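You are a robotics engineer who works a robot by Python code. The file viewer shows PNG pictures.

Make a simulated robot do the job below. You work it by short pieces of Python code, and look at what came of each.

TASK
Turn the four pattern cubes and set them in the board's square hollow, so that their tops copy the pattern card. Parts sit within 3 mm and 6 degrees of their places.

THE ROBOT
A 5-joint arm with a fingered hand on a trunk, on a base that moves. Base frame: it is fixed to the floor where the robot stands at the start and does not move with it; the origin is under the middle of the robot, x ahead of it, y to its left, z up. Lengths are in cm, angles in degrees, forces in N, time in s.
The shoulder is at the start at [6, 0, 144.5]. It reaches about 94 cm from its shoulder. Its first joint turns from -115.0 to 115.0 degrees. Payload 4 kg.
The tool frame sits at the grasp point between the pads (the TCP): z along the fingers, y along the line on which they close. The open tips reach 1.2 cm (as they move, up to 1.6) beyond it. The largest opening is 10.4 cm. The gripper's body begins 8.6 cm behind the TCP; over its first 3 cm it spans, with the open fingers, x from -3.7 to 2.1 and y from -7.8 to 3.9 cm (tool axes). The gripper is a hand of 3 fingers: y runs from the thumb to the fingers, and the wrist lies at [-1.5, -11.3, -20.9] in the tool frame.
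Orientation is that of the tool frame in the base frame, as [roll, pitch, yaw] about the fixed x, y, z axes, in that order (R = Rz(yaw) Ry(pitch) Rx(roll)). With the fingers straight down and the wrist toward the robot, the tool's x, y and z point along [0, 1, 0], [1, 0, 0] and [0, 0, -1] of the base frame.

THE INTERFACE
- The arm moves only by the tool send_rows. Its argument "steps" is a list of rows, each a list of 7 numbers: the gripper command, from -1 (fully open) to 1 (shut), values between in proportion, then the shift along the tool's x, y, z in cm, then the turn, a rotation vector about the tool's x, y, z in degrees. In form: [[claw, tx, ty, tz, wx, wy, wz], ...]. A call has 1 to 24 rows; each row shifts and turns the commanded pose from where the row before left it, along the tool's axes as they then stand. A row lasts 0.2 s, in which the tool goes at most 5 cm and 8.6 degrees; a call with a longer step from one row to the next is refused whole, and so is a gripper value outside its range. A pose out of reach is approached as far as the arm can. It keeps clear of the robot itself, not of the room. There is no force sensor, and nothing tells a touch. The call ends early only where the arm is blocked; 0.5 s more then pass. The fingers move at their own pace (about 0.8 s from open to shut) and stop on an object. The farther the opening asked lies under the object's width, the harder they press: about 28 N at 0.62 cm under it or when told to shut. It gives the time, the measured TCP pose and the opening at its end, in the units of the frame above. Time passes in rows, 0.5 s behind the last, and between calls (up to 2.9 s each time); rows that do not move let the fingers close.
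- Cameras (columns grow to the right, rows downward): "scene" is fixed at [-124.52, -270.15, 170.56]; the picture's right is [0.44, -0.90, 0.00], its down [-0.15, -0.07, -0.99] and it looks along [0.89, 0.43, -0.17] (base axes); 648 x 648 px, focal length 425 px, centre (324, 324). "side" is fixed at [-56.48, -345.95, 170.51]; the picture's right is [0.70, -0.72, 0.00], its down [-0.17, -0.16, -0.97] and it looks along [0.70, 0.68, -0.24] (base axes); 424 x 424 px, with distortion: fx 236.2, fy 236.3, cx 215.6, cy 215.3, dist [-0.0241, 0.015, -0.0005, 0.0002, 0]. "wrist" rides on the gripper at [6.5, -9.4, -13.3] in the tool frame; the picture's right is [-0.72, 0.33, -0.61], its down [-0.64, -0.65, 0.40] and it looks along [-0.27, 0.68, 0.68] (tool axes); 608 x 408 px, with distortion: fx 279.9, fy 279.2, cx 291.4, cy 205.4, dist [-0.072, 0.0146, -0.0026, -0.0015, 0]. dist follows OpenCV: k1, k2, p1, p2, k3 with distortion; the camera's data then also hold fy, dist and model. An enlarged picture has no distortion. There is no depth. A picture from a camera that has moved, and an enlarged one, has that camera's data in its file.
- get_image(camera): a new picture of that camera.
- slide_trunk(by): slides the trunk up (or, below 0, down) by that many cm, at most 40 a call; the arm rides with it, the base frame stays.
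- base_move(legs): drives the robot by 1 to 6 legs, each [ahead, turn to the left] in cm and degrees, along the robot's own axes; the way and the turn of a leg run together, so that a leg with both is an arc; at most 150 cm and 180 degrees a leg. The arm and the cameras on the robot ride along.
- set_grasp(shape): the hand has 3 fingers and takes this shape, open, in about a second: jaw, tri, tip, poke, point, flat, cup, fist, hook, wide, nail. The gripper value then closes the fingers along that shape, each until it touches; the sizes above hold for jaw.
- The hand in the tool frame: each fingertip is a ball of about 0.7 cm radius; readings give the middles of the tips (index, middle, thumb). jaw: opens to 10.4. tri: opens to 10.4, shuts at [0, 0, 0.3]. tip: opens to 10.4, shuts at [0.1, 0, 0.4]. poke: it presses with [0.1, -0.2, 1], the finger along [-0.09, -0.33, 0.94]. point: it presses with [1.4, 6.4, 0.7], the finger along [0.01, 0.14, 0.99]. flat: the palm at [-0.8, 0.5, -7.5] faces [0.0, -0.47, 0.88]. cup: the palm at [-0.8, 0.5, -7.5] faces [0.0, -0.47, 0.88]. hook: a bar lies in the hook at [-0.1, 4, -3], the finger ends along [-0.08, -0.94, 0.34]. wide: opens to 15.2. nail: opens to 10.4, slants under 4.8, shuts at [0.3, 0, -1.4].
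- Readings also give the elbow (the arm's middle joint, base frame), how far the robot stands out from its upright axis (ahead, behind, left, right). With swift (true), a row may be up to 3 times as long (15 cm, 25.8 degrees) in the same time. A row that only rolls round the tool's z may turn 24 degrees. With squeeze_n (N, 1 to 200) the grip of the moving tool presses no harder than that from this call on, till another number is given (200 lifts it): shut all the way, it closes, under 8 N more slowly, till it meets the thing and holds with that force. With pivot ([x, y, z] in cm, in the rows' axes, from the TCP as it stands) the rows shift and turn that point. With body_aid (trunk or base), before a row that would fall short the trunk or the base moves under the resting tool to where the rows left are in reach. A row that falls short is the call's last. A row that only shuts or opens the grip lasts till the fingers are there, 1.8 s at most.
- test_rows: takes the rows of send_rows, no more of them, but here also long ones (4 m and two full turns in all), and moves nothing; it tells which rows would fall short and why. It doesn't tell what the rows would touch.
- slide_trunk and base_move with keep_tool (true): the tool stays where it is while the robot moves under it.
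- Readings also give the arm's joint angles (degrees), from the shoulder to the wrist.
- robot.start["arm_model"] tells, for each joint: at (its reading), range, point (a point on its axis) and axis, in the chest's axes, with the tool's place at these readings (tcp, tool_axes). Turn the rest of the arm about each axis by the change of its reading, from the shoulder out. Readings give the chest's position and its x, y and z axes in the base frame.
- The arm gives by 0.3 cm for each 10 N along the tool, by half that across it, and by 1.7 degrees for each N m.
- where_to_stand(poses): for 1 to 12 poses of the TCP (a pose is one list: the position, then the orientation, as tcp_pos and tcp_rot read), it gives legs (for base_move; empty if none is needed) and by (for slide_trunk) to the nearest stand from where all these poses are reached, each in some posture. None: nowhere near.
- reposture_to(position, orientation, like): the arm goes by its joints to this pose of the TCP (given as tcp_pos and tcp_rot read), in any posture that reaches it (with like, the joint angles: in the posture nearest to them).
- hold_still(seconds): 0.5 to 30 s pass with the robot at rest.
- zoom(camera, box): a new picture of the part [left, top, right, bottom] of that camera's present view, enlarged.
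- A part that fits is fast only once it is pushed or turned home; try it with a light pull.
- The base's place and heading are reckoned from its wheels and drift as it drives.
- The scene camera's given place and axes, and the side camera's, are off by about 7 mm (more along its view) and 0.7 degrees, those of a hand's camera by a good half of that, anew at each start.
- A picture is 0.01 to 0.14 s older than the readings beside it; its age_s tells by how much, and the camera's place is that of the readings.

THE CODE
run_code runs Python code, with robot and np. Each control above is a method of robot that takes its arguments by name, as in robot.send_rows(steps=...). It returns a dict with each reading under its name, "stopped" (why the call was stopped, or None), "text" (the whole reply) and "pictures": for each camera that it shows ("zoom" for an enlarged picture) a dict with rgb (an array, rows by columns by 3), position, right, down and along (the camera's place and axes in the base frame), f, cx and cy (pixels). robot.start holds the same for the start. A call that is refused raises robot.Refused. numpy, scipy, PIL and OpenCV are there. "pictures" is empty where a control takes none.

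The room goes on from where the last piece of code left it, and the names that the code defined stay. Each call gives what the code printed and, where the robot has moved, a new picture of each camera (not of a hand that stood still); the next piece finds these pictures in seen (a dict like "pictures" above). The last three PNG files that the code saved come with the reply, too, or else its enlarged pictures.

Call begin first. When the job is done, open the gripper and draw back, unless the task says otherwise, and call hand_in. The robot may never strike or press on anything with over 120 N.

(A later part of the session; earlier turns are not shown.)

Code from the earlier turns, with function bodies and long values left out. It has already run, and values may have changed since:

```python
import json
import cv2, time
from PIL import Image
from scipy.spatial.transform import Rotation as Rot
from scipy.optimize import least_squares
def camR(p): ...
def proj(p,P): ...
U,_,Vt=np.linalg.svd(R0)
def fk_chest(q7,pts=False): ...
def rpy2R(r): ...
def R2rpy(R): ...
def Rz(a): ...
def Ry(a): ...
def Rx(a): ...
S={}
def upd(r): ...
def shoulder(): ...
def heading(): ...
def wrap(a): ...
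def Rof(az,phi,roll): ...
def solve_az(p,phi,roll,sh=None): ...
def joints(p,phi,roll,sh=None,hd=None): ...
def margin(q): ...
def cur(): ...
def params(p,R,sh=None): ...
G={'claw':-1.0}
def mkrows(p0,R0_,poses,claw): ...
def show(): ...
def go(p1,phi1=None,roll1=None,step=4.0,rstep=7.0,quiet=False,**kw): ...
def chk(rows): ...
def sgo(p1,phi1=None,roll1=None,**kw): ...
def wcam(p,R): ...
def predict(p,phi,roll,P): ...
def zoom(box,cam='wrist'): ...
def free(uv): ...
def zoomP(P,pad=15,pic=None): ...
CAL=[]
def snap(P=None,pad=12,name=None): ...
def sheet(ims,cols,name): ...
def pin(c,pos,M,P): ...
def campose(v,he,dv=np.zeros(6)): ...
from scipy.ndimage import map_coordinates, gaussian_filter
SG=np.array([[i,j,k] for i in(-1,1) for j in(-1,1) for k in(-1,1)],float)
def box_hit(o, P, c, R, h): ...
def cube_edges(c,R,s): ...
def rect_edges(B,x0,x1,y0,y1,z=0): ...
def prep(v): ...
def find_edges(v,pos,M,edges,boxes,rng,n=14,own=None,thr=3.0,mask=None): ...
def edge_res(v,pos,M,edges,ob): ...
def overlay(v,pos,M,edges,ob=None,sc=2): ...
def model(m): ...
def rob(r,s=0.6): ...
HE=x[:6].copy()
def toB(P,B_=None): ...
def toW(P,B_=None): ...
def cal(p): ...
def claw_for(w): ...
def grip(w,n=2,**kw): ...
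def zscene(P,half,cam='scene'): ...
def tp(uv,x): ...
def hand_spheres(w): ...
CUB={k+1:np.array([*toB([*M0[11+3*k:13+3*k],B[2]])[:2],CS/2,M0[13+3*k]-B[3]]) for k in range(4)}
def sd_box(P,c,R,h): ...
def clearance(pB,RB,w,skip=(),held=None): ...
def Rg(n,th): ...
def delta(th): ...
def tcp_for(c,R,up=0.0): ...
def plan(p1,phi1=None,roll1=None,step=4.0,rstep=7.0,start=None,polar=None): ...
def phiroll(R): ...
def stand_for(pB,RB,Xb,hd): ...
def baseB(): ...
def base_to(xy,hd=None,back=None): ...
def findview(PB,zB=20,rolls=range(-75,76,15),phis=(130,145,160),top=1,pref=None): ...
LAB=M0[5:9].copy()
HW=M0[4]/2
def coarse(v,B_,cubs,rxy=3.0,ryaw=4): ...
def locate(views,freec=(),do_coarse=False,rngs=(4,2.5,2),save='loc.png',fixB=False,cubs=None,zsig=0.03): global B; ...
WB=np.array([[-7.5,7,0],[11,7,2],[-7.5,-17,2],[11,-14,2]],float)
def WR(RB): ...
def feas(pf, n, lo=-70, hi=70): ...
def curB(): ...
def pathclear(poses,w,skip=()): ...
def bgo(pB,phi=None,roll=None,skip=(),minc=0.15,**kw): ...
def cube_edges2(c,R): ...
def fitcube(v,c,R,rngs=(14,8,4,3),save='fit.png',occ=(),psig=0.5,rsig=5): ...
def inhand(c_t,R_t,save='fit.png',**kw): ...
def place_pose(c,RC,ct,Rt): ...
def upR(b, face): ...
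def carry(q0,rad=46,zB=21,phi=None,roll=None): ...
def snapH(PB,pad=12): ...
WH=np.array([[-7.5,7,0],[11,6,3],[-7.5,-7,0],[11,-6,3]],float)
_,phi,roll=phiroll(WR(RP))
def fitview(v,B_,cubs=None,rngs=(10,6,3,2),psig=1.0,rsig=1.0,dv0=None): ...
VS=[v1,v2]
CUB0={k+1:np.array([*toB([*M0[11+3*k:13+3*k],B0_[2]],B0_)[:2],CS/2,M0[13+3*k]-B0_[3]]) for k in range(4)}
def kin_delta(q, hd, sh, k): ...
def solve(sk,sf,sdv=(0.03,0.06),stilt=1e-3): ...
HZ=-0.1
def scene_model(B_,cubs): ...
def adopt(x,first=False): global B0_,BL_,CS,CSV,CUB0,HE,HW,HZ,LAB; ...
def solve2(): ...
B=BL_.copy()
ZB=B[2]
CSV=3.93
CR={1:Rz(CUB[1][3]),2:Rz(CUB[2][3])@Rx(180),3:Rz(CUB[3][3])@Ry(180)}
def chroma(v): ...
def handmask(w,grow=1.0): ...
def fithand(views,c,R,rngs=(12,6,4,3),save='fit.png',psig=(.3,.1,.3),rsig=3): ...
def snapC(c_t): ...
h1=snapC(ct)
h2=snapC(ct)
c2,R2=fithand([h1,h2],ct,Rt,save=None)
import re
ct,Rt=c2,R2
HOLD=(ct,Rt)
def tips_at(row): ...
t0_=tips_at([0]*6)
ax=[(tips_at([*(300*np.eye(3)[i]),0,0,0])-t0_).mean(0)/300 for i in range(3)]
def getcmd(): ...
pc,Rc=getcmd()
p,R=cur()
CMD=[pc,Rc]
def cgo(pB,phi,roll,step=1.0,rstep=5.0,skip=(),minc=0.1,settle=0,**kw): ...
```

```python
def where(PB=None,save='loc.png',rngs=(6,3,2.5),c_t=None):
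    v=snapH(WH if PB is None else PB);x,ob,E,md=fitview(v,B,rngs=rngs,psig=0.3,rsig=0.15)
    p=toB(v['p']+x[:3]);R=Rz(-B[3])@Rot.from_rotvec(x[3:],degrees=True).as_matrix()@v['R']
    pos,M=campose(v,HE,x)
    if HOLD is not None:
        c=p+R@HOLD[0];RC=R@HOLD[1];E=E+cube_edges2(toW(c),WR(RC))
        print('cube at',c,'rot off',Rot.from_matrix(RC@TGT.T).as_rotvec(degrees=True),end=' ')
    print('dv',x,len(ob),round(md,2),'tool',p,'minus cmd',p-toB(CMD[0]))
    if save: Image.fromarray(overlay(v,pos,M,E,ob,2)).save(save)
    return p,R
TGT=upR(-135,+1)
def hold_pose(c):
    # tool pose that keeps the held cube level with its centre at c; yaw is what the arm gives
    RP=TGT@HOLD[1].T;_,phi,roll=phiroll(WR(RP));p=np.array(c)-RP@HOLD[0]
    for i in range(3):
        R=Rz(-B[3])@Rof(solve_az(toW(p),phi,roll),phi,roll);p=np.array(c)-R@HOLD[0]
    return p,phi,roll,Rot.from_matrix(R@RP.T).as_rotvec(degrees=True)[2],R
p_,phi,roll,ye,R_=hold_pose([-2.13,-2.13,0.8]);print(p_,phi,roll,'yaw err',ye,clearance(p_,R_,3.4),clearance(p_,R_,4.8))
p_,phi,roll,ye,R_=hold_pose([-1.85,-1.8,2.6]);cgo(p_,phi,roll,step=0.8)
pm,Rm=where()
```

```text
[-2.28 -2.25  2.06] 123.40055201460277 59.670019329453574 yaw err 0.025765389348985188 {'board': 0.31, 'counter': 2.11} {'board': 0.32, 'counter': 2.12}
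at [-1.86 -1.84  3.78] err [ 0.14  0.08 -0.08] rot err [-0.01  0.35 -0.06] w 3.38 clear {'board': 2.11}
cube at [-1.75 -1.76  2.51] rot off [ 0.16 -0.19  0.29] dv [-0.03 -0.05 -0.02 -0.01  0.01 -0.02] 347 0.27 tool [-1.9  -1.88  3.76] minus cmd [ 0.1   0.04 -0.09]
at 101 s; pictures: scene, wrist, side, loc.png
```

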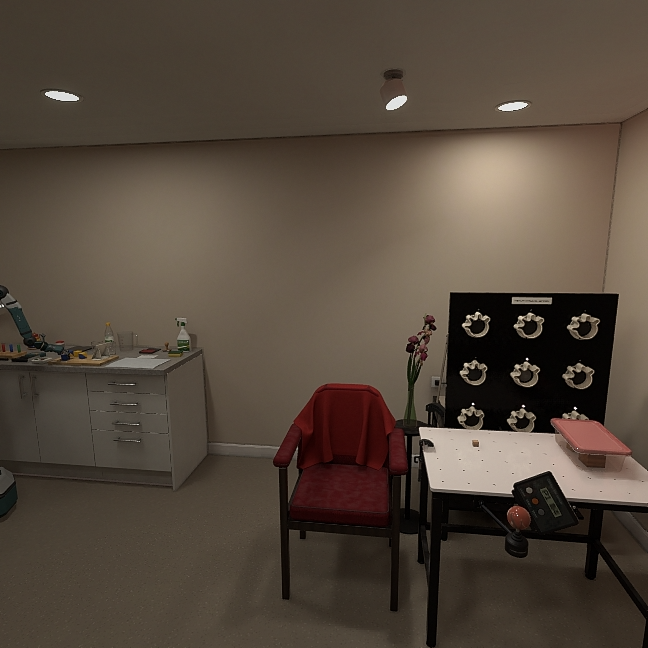

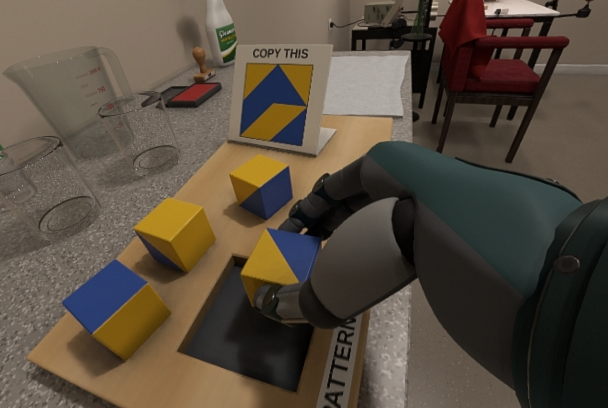

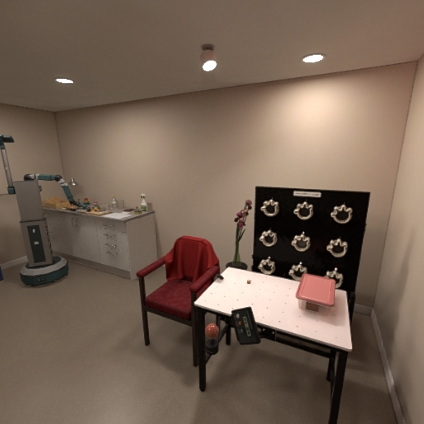

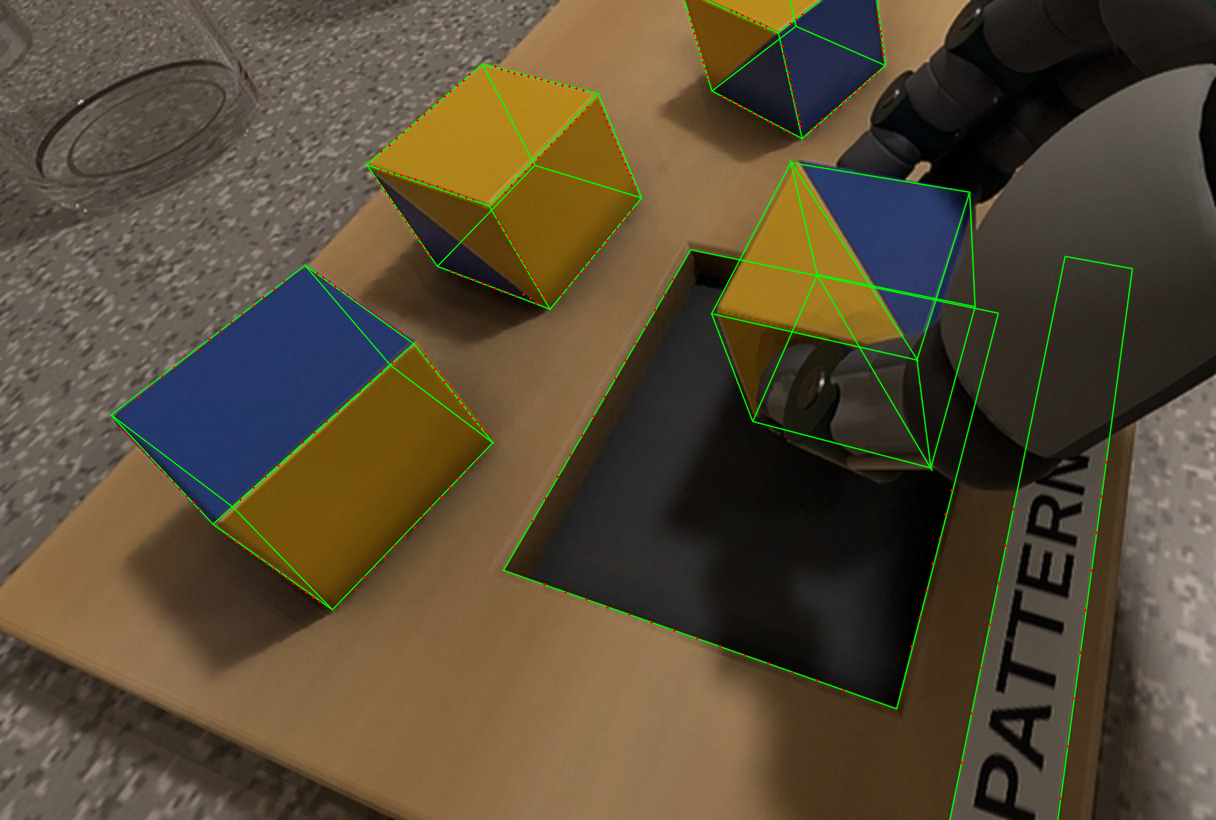

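```python
AV=CAL+VS+[h1,h2]
cs_=np.array([v['R'].T@(v['zoom']['position']-v['p']) for v in AV]);rs_=Rot.from_matrix(np.array([v['R'].T@camR(v['zoom']) for v in AV]))
rm=rs_.mean();print(cs_.mean(0),cs_.std(0),(rs_*rm.inv()).as_rotvec(degrees=True).std(0));print(rm.as_matrix().T)
C_T=cs_.mean(0);CR_T=rm.as_matrix()
def fixv(v):
    U,_,Vt=np.linalg.svd(camR(v['zoom']));v['R']=U@Vt@CR_T.T;v['p']=v['zoom']['position']-v['R']@C_T;return v
_snap=snap
def snap(P=None,pad=12): return fixv(_snap(P,pad))
fixv(h1);fixv(h2);h3=snapC(ct)
for h in (h1,h2,h3): fithand([h],ct,Rt,save=None)
ct,Rt=fithand([h1,h2,h3],ct,Rt);HOLD=(ct,Rt)
pm,Rm=where()
```

```text
[  6.47  -9.39 -13.25] [0.08 0.1  0.09] [0.08 0.07 0.07]
[[-0.72  0.33 -0.61]
 [-0.64 -0.65  0.4 ]
 [-0.27  0.68  0.68]]
hand fit d [-0.06  0.05 -0.04  0.05 -0.4   0.34] c [-0.86 -0.08  0.94] n [112] med 0.2
hand fit d [-0.07  0.1   0.03 -0.01  0.28 -0.13] c [-0.87 -0.03  1.  ] n [113] med 0.3
hand fit d [-0.01 -0.06 -0.09 -0.34  0.38  1.84] c [-0.81 -0.19  0.89] n [112] med 0.26
hand fit d [-0.06  0.02 -0.06  0.1  -0.63  0.69] c [-0.86 -0.11  0.91] n [112, 106, 105] med 0.36
cube at [-1.85 -1.83  2.53] rot off [0.74 0.55 0.  ] dv [-0.03 -0.05 -0.01 -0.02  0.02 -0.03] 345 0.26 tool [-1.91 -1.93  3.79] minus cmd [ 0.09 -0.01 -0.06]
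at 101 s; pictures: fit.png, loc.png
```

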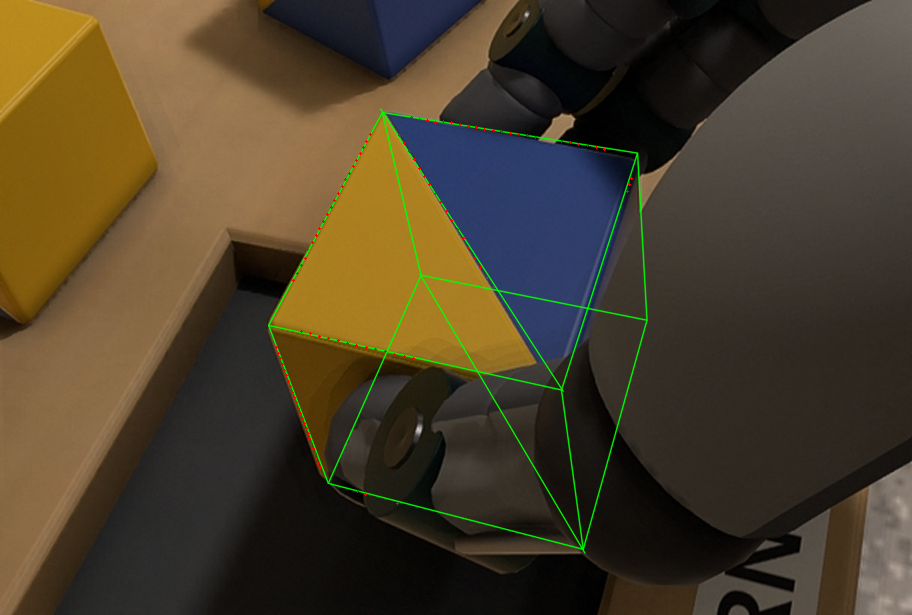

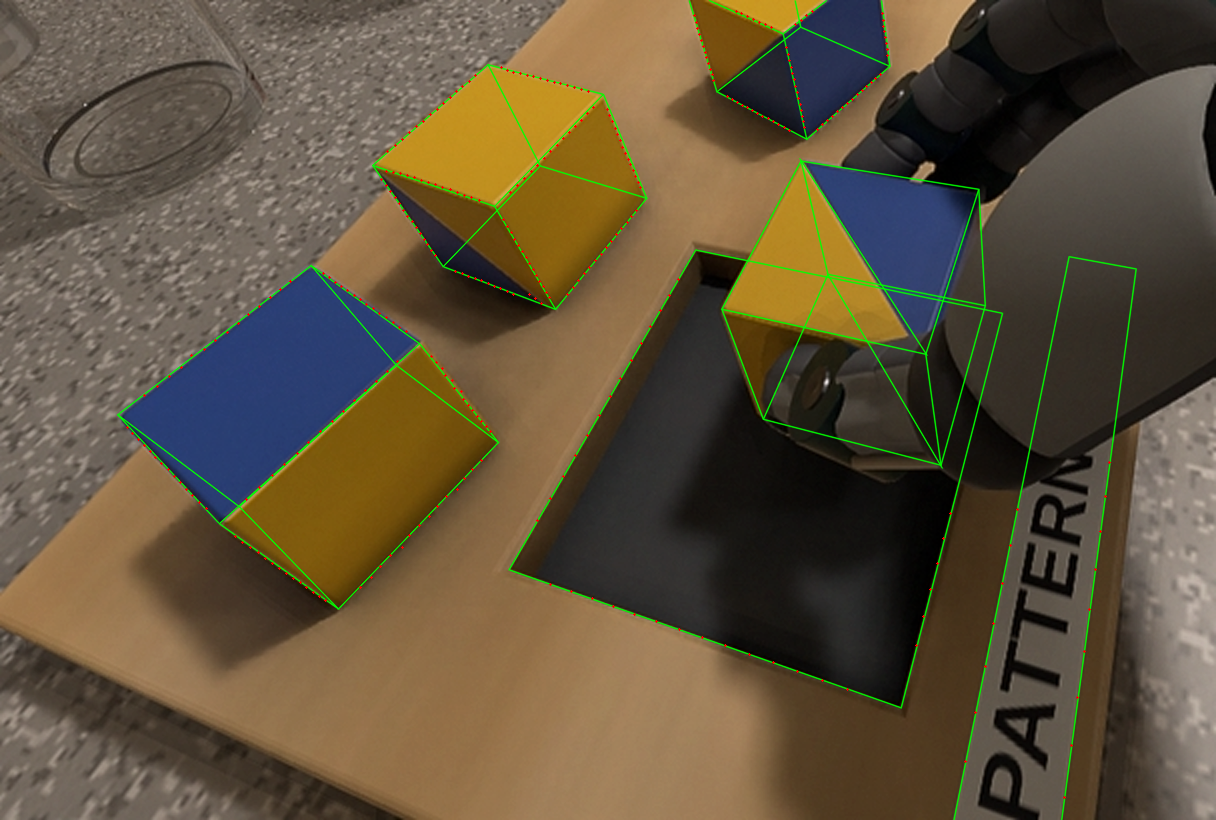

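```python
OFF=pm-toB(CMD[0])
def hgo(c,step=0.5,**kw):
    p_,phi,roll,ye,R_=hold_pose(c);return cgo(p_-OFF,phi,roll,step=step,**kw)
hgo([-1.85,-1.83,1.0]);pm,Rm=where(save=None);OFF=pm-toB(CMD[0])
hgo([-2.13,-2.13,0.92],step=0.15);pm,Rm=where()
h4=snapC(ct);fithand([h4],ct,Rt)
```

```text
at [-2.   -1.96  2.26] err [ 0.02 -0.06 -0.06] rot err [-0.22 -0.1   0.  ] w 3.38 clear {'board': 0.6, 'counter': 2.4}
cube at [-1.91 -1.84  0.97] rot off [-0.18 -0.13  0.04] dv [ 0.03 -0.28 -0.03  0.02 -0.02 -0.01] 344 0.29 tool [-1.99 -1.92  2.23] minus cmd [ 0.02 -0.02 -0.1 ]
at [-2.15 -2.2   2.24] err [ 0.08 -0.01 -0.03] rot err [ 0.12 -0.11  0.08] w 3.38 clear {'board': 0.55, 'counter': 2.35}
cube at [-2.11 -2.11  0.91] rot off [ 0.09  0.1  -0.26] dv [ 0.06 -0.14 -0.04  0.07  0.   -0.02] 349 0.29 tool [-2.18 -2.19  2.17] minus cmd [ 0.05 -0.   -0.1 ]
hand fit d [ 0.09 -0.18 -0.14  0.23  0.75  1.56] c [-0.77 -0.29  0.78] n [112] med 0.38
at 103 s; pictures: scene, wrist, side, loc.png, fit.png
```

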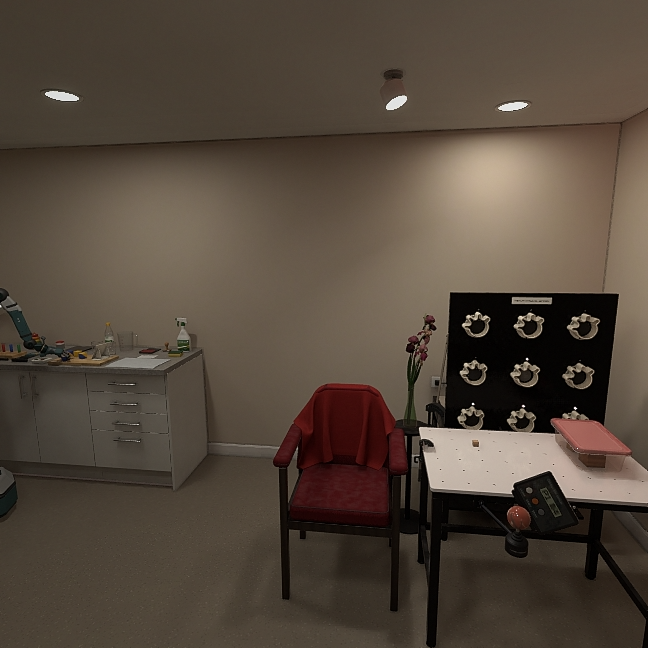

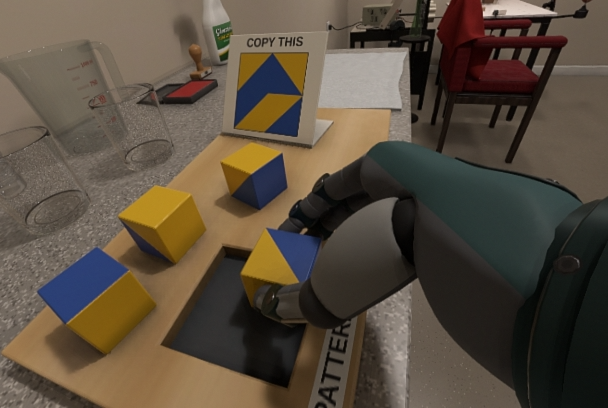

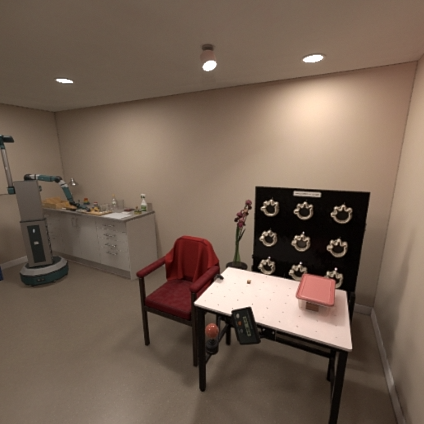

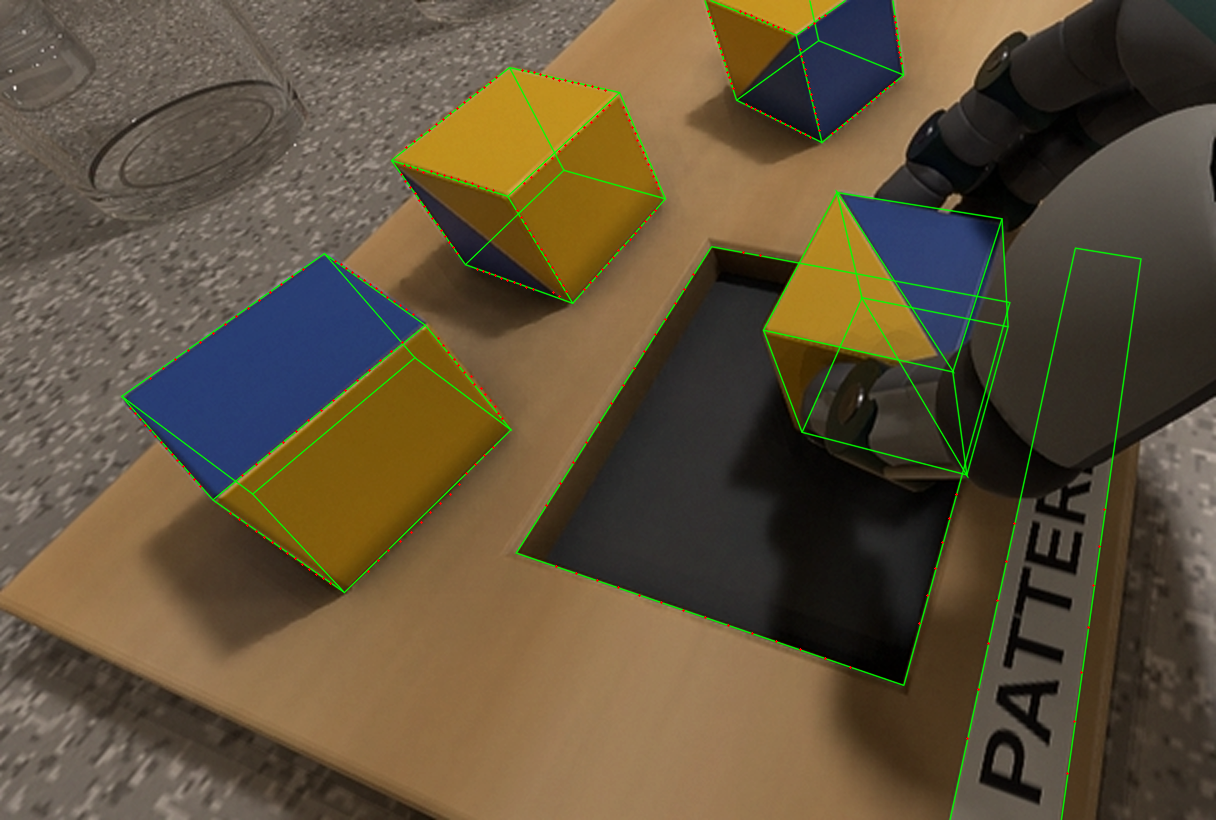

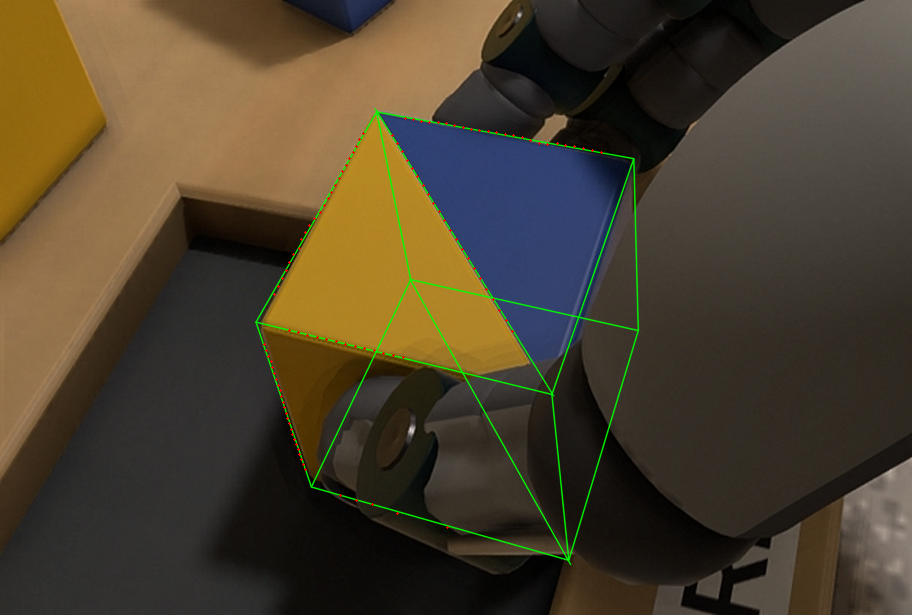

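```python
OFF=pm-toB(CMD[0]);hgo([-2.12,-2.12,0.82],step=0.15)
def release(w=5.0):
    rows=[[claw_for(a),0,0,0,0,0,0] for a in (3.2,3.6,3.9,4.2,4.5,w,w)];G['claw']=claw_for(w)
    upd(robot.send_rows(steps=rows));print('released',S['gripper_width'],S['stopped'])
release(5.0);HOLD=None
CUB[4]=np.array([-2.12,-2.12,0.8,0.]);CR[4]=TGT.copy()
pc_=toB(CMD[0]);_,phi,roll,_=params(*CMD)
cgo(pc_+[0,0,4],phi,roll,step=0.8);cgo(pc_+[-3,0,12],135,50,step=3)
va=snapH(WH);cgo(np.array([-2,-4,15.]),160,15,step=3);vb=snapH(WH)
def locate2(views,**kw):
    global ZB
    return locate(views,**kw)
import inspect
_src_z=92.96
def locate(views,freec=(),do_coarse=False,rngs=(4,2.5,2),save='loc.png',fixB=False,zsig=0.02):
    global B
    cubs={k:c.copy() for k,c in CUB.items()};B0=B.copy();Bc=B.copy()
    if do_coarse: sc,Bc=coarse(views[0],B,cubs);print('coarse',round(sc,2),Bc-B0)
    nv=len(views);x=np.r_[Bc,np.zeros(6*nv),np.ravel([cubs[k][[0,1,3]] for k in freec])]
    def un(x):
        cc={k:c.copy() for k,c in cubs.items()}
        for i,k in enumerate(freec): cc[k][[0,1,3]]=x[4+6*nv+3*i:7+6*nv+3*i]
        return x[:4],x[4:4+6*nv].reshape(-1,6),cc
    for rng in rngs:
        B_,dv,cc=un(x);E,boxes,own=scene_model(B_,cc)
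        OBS=[find_edges(v,*campose(v,HE,dv[k]),E,boxes+v.get('occ',[])+[(toW([3.5,-11.9,-50],B_),np.eye(3),0.1)],rng*max(1,v['zoom']['f']/np.linalg.norm(v['zoom']['position']-B_[:3])/18),own=own,mask=v.get('mask')) for k,v in enumerate(views)]
        def res(x):
            B_,dv,cc=un(x);E,_,_=scene_model(B_,cc)
            r=[rob(edge_res(v,*campose(v,HE,dv[k]),E,OBS[k])) for k,v in enumerate(views)]
            return np.r_[np.concatenate(r),dv[:,:3].ravel()/0.035,dv[:,3:].ravel()/0.06,(B_[2]-ZB)/zsig,(B_[[0,1,3]]-B0[[0,1,3]])*(300 if fixB else 0.01)]
        so=least_squares(res,x);x=so.x
    B_,dv,cc=un(x);B=B_.copy()
    for k in freec: CR[k]=Rz(cc[k][3]-CUB[k][3])@CR[k];CUB[k]=cc[k]
    print('B',B,'dB',B-B0,'n',[len(o) for o in OBS],'med',round(float(np.median(np.abs(so.fun))),2),{k:cc[k] for k in freec})
    if save:
        E,boxes,own=scene_model(B_,cc);sheet([overlay(v,*campose(v,HE,dv[k]),E,OBS[k],2 if nv==1 else 1.5) for k,v in enumerate(views)],1 if nv<3 else 2,save)
def scene_model(B_,cubs):
    E=rect_edges(B_,-HW,HW,-HW,HW,HZ)+rect_edges(B_,*LAB,0.02);own=[-1]*8;boxes=[]
    for i,(k,c) in enumerate(cubs.items()):
        cw=toW(c[:3],B_);R=Rz(c[3]+B_[3]);boxes.append((cw,R,CSV));e=cube_edges(cw,R,CSV)
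        if c[2]<1.5:   # in the hollow: leave out what lies under the rim
            up=lambda P:np.array([P[0],P[1],max(P[2],B_[2]+.1)]);e=[(up(a),up(b)) for a,b in e if max(a[2],b[2])>B_[2]]
        E+=e;own+=[i]*len(e)
    return E,boxes,own
locate([va,vb],freec=(4,))
```

```text
at [-2.14 -2.2   2.24] err [0.1  0.01 0.06] rot err [ 0.12 -0.11  0.08] w 3.38 clear {'board': 0.46, 'counter': 2.26}
released 4.88 None
at [-2.22 -2.12  6.27] err [0.02 0.08 0.09] rot err [ 0.07 -0.   -0.18] w 4.87 clear {'board': 1.14, 'counter': 2.94, 'c4': 0.43}
at [-5.19 -2.16 14.17] err [ 0.05  0.05 -0.01] rot err [ 0.02 -0.04 -0.12] w 4.87 clear {'c4': 2.81}
at [-1.79 -3.89 14.92] err [ 0.21  0.11 -0.08] rot err [ 0.16  0.19 -0.  ] w 4.87 clear {}
B [61.09 24.49 93.11 16.97] dB [-0.05 -0.05  0.02  0.05] n [457, 506] med 0.23 {4: array([-2.03, -2.13,  0.8 ,  0.08])}
at 110 s; pictures: scene, wrist, side, loc.png
```

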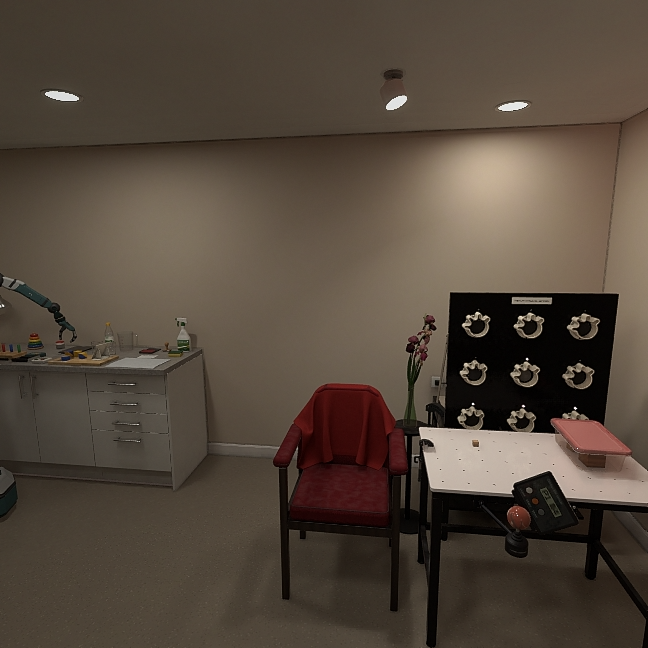

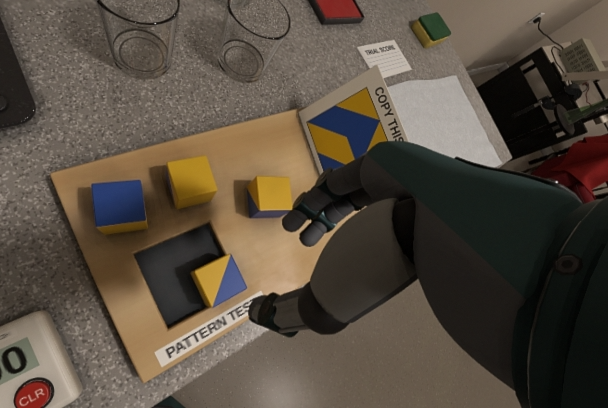

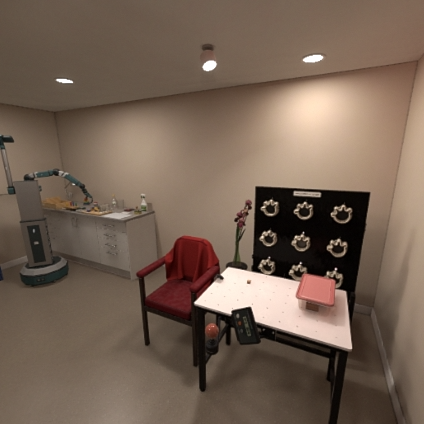

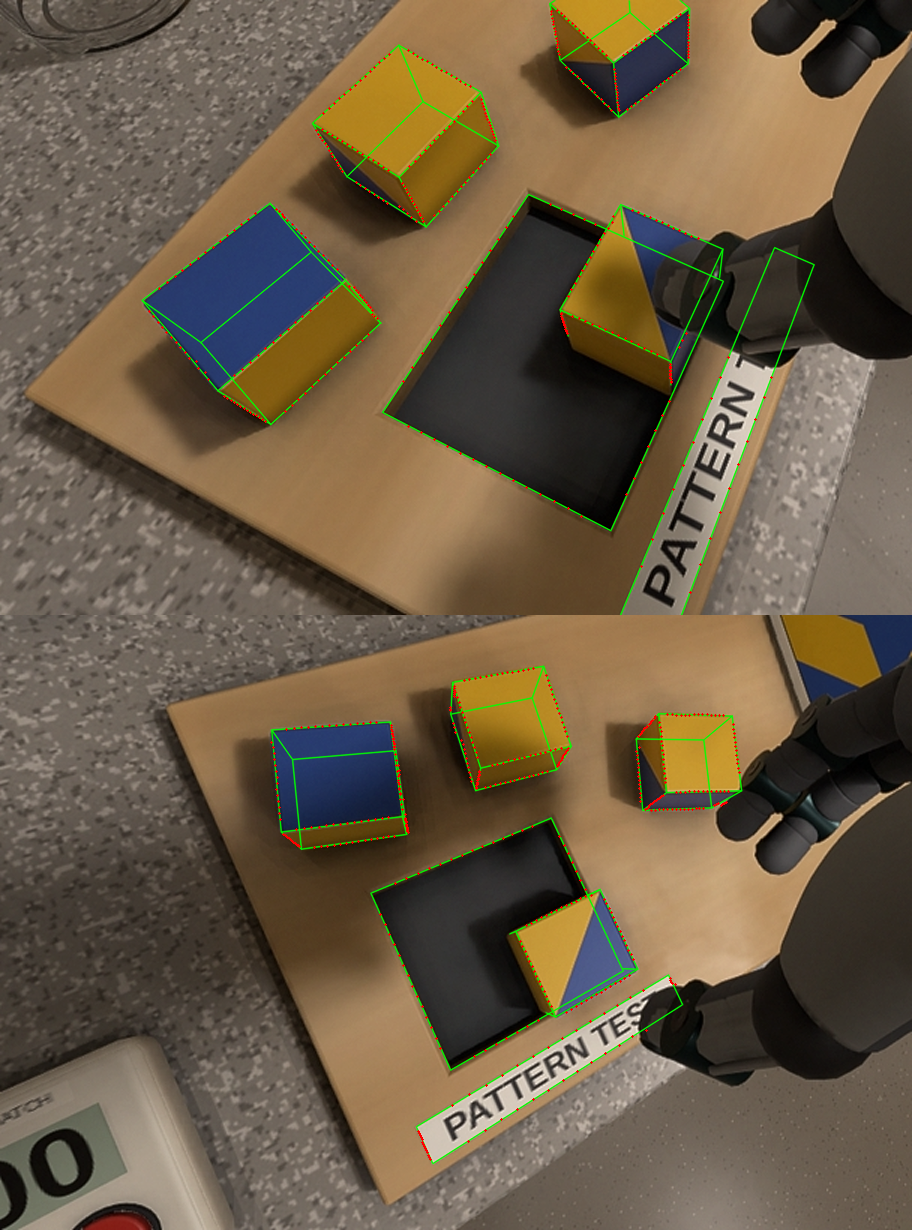

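```python
def tipgrasp(k,th,side=0.7,up=0.3):
    n=CUB[k][3];m=Rz(n)@[0,1,0];pf=lambda R:tcp_for(CUB[k][:3]-np.sign(th)*side*m,R,up);R=Rg(n,th);return n,pf,R
n,pf,RB=tipgrasp(2,45,0.3,0.3);pg=pf(RB);print('pick2',clearance(pg,RB,5.4))
xy=stand_for(pg,RB,-54,90);print(xy)
c_t=RB.T@(CUB[2][:3]-pg)
for spot in ([10,-6],[10.5,-5],[11,-6.5],[10,-4]):
    R_=Rg(79,-45);p_=np.array([*spot,2])-R_@c_t;print(spot,clearance(p_,R_,5.0,skip=(2,)))
    old=CUB[2].copy();CUB[2]=np.array([*spot,2,79.])
    n,pf,R1=tipgrasp(1,45);print('   pick1',clearance(pf(R1),R1,5.4))
    n,pf,R1=tipgrasp(3,45);print('   pick3',clearance(pf(R1),R1,5.4));CUB[2]=old
def carry(q0=95,rad=48,zB=21,phi=140,roll=None):
    sh=shoulder();p=sh+Rz(heading()-q0)@[rad,0,0];p[2]=B[2]+zB;return cgo(toB(p),phi,params(*CMD)[2] if roll is None else roll,step=4,rstep=7)
def drive(xy,hd,back=None):
    base_to(xy,hd,back);CMD[:]=getcmd()
cgo(np.array([-4,-2,21.]),150,15,step=4)
carry(roll=45);drive(xy,90)
```

```text
pick2 {'board': 0.91, 'counter': 2.71, 'c2': 0.78, 'c3': 1.53}
[-54.   -61.45]
[10, -6] {'board': 1.04, 'counter': 2.84, 'c1': 0.36, 'c3': -0.24}
   pick1 {'board': 0.91, 'counter': 2.71, 'c1': 0.78, 'c2': 0.41}
   pick3 {'board': 0.91, 'counter': 2.71, 'card': 1.34, 'c3': 0.78}
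[10.5, -5] {'board': 1.04, 'counter': 2.84, 'c1': -0.7, 'c3': 0.74}
   pick1 {'board': 0.91, 'counter': 2.71, 'c1': 0.78, 'c2': -0.26}
   pick3 {'board': 0.91, 'counter': 2.71, 'card': 1.34, 'c3': 0.78}
[11, -6.5] {'board': 1.04, 'counter': 2.84, 'c1': 0.59, 'c3': 0.12}
   pick1 {'board': 0.91, 'counter': 2.71, 'c1': 0.78, 'c2': 0.57}
   pick3 {'board': 0.91, 'counter': 2.71, 'card': 1.34, 'c3': 0.78}
[10, -4] {'board': 1.04, 'counter': 2.84, 'c1': -1.26, 'c3': 1.39}
   pick1 {'board': 0.91, 'counter': 2.71, 'c1': 0.78, 'c2': -0.66}
   pick3 {'board': 0.91, 'counter': 2.71, 'card': 1.34, 'c3': 0.78}
at [-3.88 -1.94 20.96] err [ 0.12  0.06 -0.04] rot err [ 0.05  0.01 -0.03] w 4.87 clear {}
at [-15.51  10.25  21.2 ] err [0.18 0.05 0.2 ] rot err [ 0.09  0.39 -0.13] w 4.85 clear {}
legs [[   0.     39.91]
 [-101.21    0.  ]
 [   0.      0.33]]
None (array([-54.42, -59.77]), np.float64(89.16291986344322)) [26.56, -48.91, 106.0]
t 120.6 tcp [ 71.82 -33.33 114.42] rpy [-173.3, -27.0, 59.3] az,phi,roll,oop [  7.1  140.29  45.25   0.03] w 4.85 q [99.0, 40.7, 0.0, 130.8, 0.0, -31.3, 45.2] chest [26.48, -48.56, 144.45] hd 106.13 stopped None
at 121 s; pictures: scene, wrist, side
```

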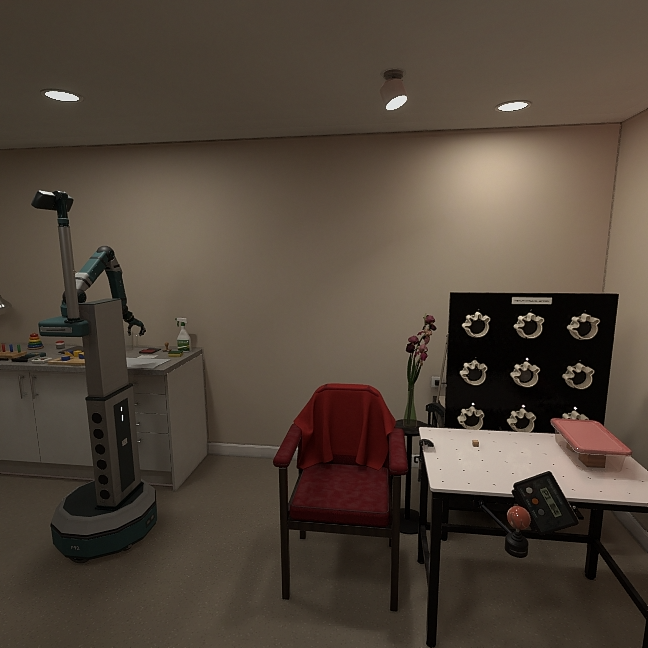

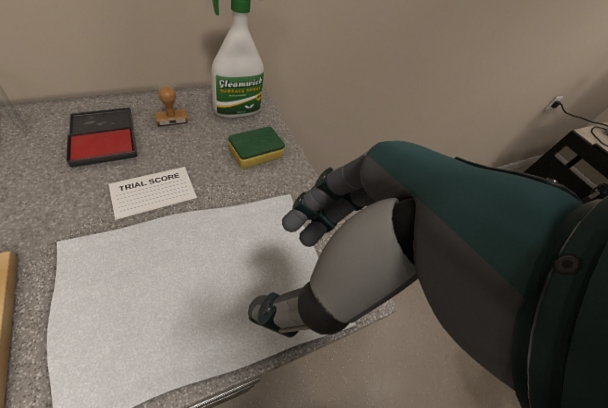

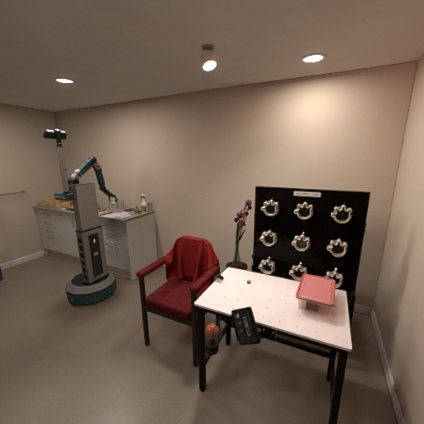

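```python
vp=findview(WB,pref=50);print(toB(vp[0]),vp[1:])
cgo(toB(vp[0]),*vp[1:],step=4,rstep=7)
v=snapH(WB,15);locate([v],do_coarse=True)
def mn(d): return min(d.values()) if d else 3
out=[];old=CUB[2].copy();keep={k:c.copy() for k,c in CUB.items()}
n,pf,R1=tipgrasp(1,45);p1g=pf(R1);ct1=R1.T@(CUB[1][:3]-p1g);R1p=Rg(90,-45);p1p=np.array([2.1,-2.1,.8])-R1p@ct1
n,pf,R3=tipgrasp(3,45);p3g=pf(R3);ct3=R3.T@(CUB[3][:3]-p3g);R3p=Rg(0,-45);p3p=np.array([2.1,2.1,.8])-R3p@ct3
print('place1',clearance(p1p,R1p,5.0,skip=(1,2)),'place3',clearance(p3p,R3p,5.0,skip=(1,2,3)))
for X in np.arange(-4.5,12,1.):
  for Y in np.arange(-29,-4,1.):
    CUB[2]=np.array([X,Y,2,75.]);R_=Rg(75,-45);p_=CUB[2][:3]-R_@c_t
    corners=CUB[2][:3]+SG@Rz(75).T*2
    if min(sd_box(corners,CUB[k][:3],Rz(CUB[k][3]),np.full(3,2.)).min() for k in(1,3,4))<1 or (X>-3 and Y<-17): continue
    a=clearance(p_,R_,5.0,skip=(2,));a.pop('board',0)
    b=[clearance(*q,5.4).get('c2',3) for q in((p1g,R1),(p1p,R1p),(p3g,R3),(p3p,R3p))]
    Rv=Rg(-15,0);c=clearance(tcp_for(CUB[2],Rv,1.6),Rv,5.4,skip=(1,2,3))
    out.append((min(mn(a),min(b),mn(c)),X,Y,mn(a),*b,mn(c)))
CUB[2]=old;out.sort(reverse=True);print(np.array(out[:10]))
```

```text
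[  5.75 -12.25  20.  ] (160, 0)
at [  5.81 -12.32  20.07] err [ 0.06 -0.07  0.07] rot err [ 0.2  -0.38  0.03] w 4.85 clear {}
coarse 12.15 [ 0.36  0.96  0.   -1.  ]
B [61.48 25.46 93.09 15.83] dB [ 0.39  0.98 -0.01 -1.14] n [500] med 0.16 {}
place1 {'board': 0.24, 'counter': 2.04, 'c3': 2.46, 'c4': 0.8} place3 {'board': 0.24, 'counter': 2.04, 'c4': 1.95}
[[  1.69  -4.5  -29.     2.84   3.     3.     3.     3.     1.69]
 [  1.53  -3.5  -29.     1.9    3.     3.     3.     3.     1.53]
 [  1.2   -2.5  -17.     1.88   3.     3.     1.34   3.     1.2 ]
 [  1.06  -4.5  -16.     2.84   3.     3.     1.06   3.     1.97]
 [  1.04  -3.5  -17.     2.84   3.     3.     1.52   3.     1.04]
 [  1.    -4.5  -17.     2.84   3.     3.     1.69   3.     1.  ]
 [  0.96  11.5  -10.     0.96   2.71   3.     1.51   3.     2.26]
 [  0.9   -3.5  -16.     2.79   3.     3.     0.9    3.     2.02]
 [  0.89  -1.5  -17.     0.89   3.     3.     1.17   3.     1.35]
 [  0.85  11.5  -17.     0.85   3.     3.     0.86   3.     1.54]]
at 124 s; pictures: scene, wrist, side, loc.png
```

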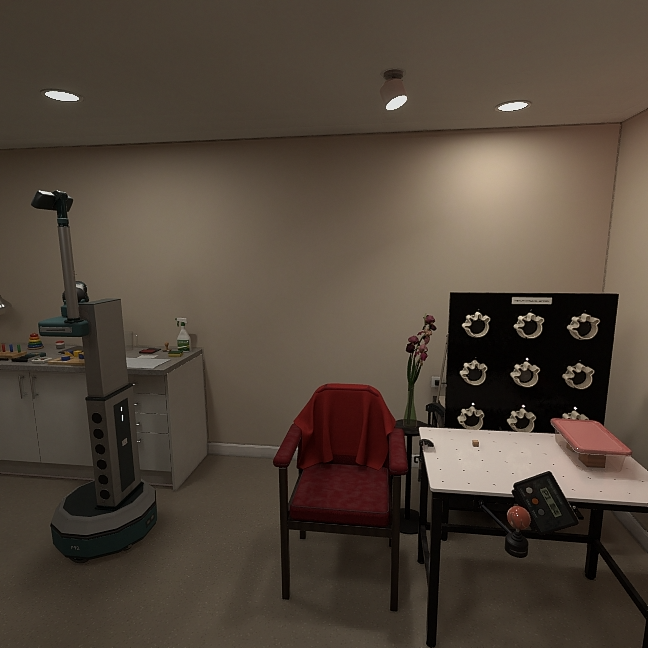

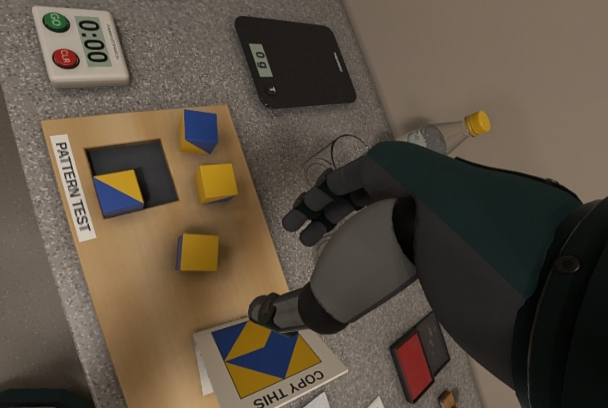

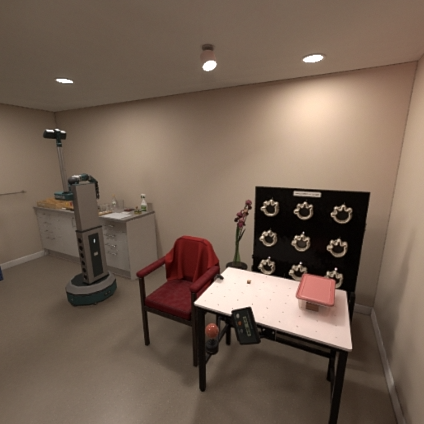

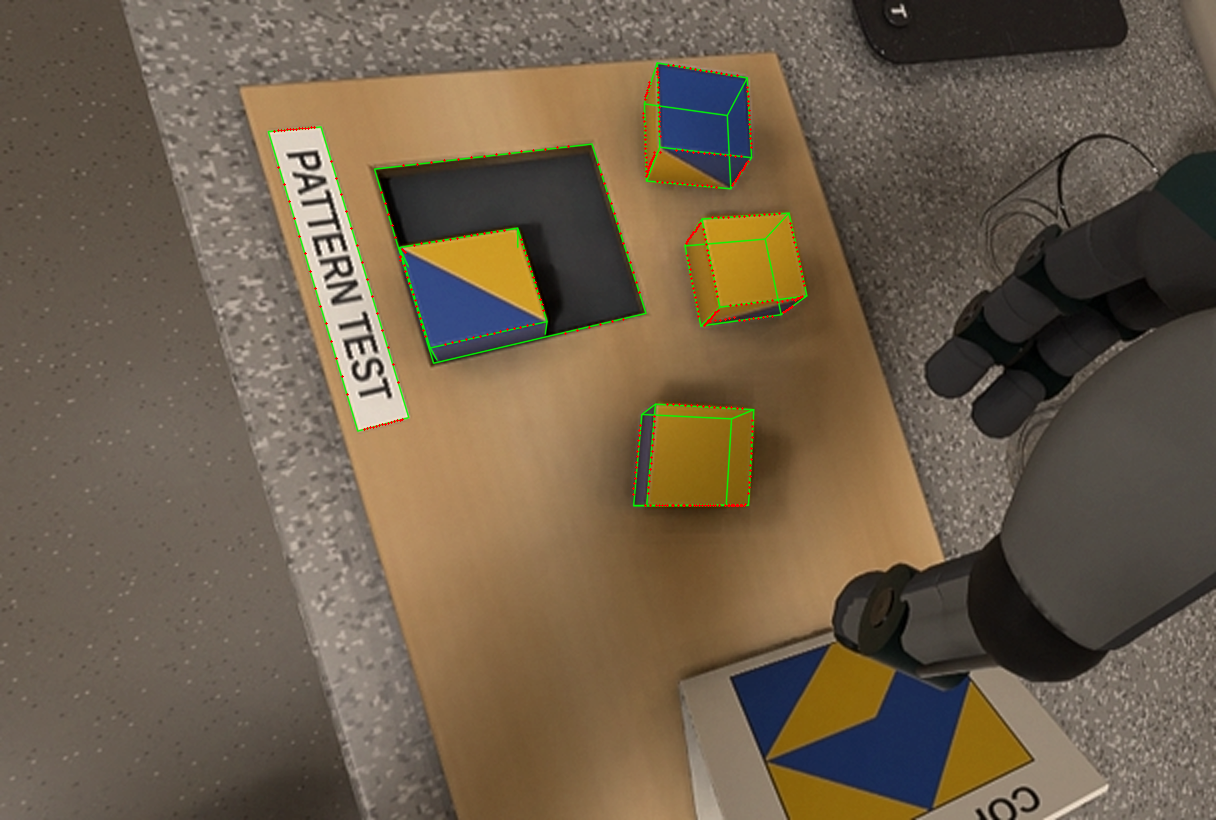

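```python
grip(5.5)
n,pf,_=tipgrasp(2,45,0.3,0.3);th,RB,pg,phi,roll=feas(pf,n);print(th,pg,phi,roll,clearance(pg,RB,5.4),joints(toW(pg),phi,roll))
cgo(pg+[0,0,16],phi,roll,step=4,rstep=7)
cgo(pg+[0,0,4],phi,roll,step=2.5)
pm,Rm=where(save=None);OFF=pm-toB(CMD[0])
cgo(pg-OFF,phi,roll,step=0.8)
pm,Rm=where();print(pm-pg)
```

```text
grip 5.5 -> 5.39 [[0.62, 3.42, 0.34], [-1.1, 3.52, 0.4], [-0.13, -3.41, 0.29]] None
45.25382387417757 [ 8.4  -4.06  2.65] 124.20824069877308 59.182788619637954 {'board': 0.91, 'counter': 2.71, 'c2': 0.78, 'c3': 1.5} None
at [ 8.29 -3.95 18.57] err [-0.1   0.12 -0.09] rot err [ 0.33  0.   -0.07] w 5.41 clear {}
at [ 8.34 -3.98  6.67] err [-0.05  0.08  0.01] rot err [-0.19 -0.2   0.09] w 5.41 clear {'c2': 1.5}
dv [ 0.03 -0.02 -0.06 -0.13 -0.08 -0.12] 211 0.2 tool [ 8.3  -4.01  6.67] minus cmd [-0.1   0.06  0.01]
Traceback (most recent call last):
  File "code44", line 7, in <module>
    cgo(pg-OFF,phi,roll,step=0.8)
    ~~~^^^^^^^^^^^^^^^^^^^^^^^^^^
  File "code37", line 10, in cgo
    if mg<1 or (cl and min(cl.values())<minc): raise Exception('margin %.1f clearance %s'%(mg,cl))
                                               ^^^^^^^^^^^^^^^^^^^^^^^^^^^^^^^^^^^^^^^^^^^^^^^^^^^
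Exception: margin -99.0 clearance {'c2': 0.68, 'board': 0.89, 'c3': 1.48, 'counter': 2.69}
at 129 s; pictures: scene, wrist, side, 224_zoom.png
```

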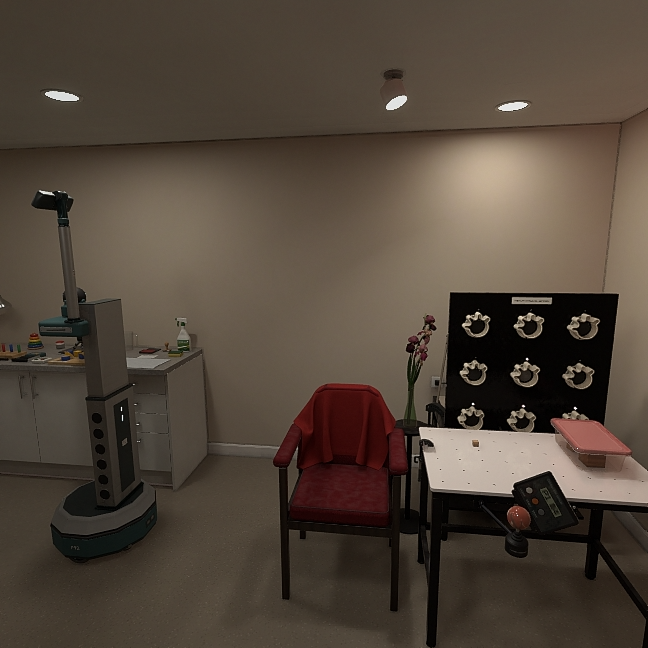

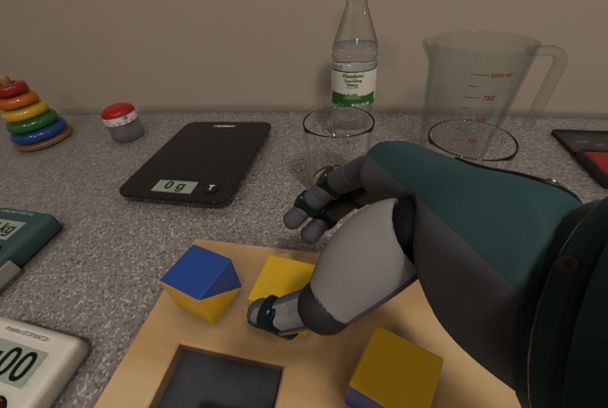

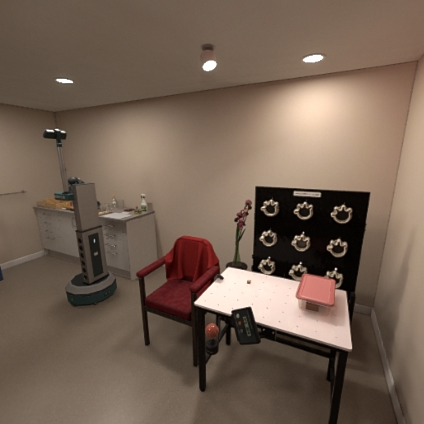

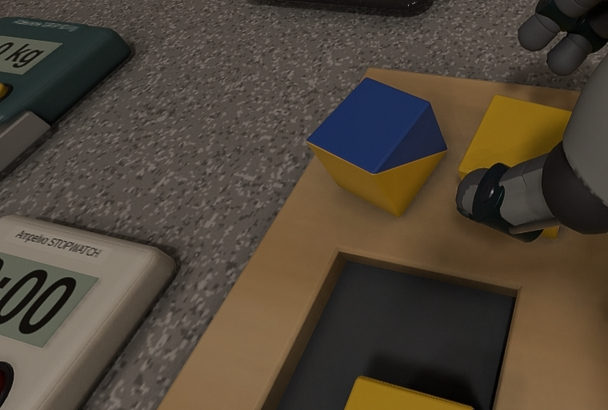

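```python
cgo(pg+[-3,-2,24],phi,roll,step=3)
upd(robot.slide_trunk(by=-10));CMD[:]=getcmd();show()
th,RB,pg,phi,roll=feas(pf,n);print(th,pg,phi,roll,joints(toW(pg),phi,roll))
cgo(pg+[0,0,10],phi,roll,step=2.5)
cgo(pg+[0,0,4],phi,roll,step=2)
pm,Rm=where(save=None);OFF=pm-toB(CMD[0])
cgo(pg-OFF,phi,roll,step=0.8)
pm,Rm=where();print(pm-pg)
```

```text
at [ 5.46 -6.08 26.76] err [ 0.06 -0.02  0.1 ] rot err [-0.19 -0.18  0.07] w 5.41 clear {'c2': 2.2}
t 132.2 tcp [ 68.48  21.13 109.84] rpy [179.8, -45.3, 99.8] az,phi,roll,oop [ 52.76 124.07  59.02   0.13] w 5.41 q [53.3, 61.6, 0.0, 76.7, 0.0, -14.3, 59.1] chest [26.46, -48.44, 134.61] hd 106.12 stopped None
45.21673518355014 [ 8.4  -4.06  2.65] 124.23367400973436 59.15014187829867 [ 53.4   87.84   0.    47.82   0.   -11.42  59.15]
at [ 8.22 -4.06 12.65] err [-0.18  0.   -0.01] rot err [-0.02 -0.16 -0.08] w 5.41 clear {}
at [ 8.42 -3.88  6.65] err [ 0.03  0.19 -0.01] rot err [-0.04 -0.12  0.07] w 5.41 clear {'c2': 1.5}
dv [ 0.05  0.05 -0.02 -0.08 -0.08 -0.2 ] 207 0.2 tool [ 8.4  -4.01  6.63] minus cmd [-0.    0.06 -0.02]
at [ 8.6  -4.06  2.68] err [0.21 0.07 0.  ] rot err [-0.04 -0.17  0.15] w 5.41 clear {'c2': 0.78, 'board': 0.92, 'c3': 1.48, 'counter': 2.72}
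dv [ 0.12  0.02  0.07 -0.12 -0.   -0.14] 241 0.32 tool [ 8.43 -4.12  2.67] minus cmd [ 0.03  0.01 -0.  ]
[ 0.03 -0.05  0.02]
at 136 s; pictures: scene, wrist, side, loc.png
```

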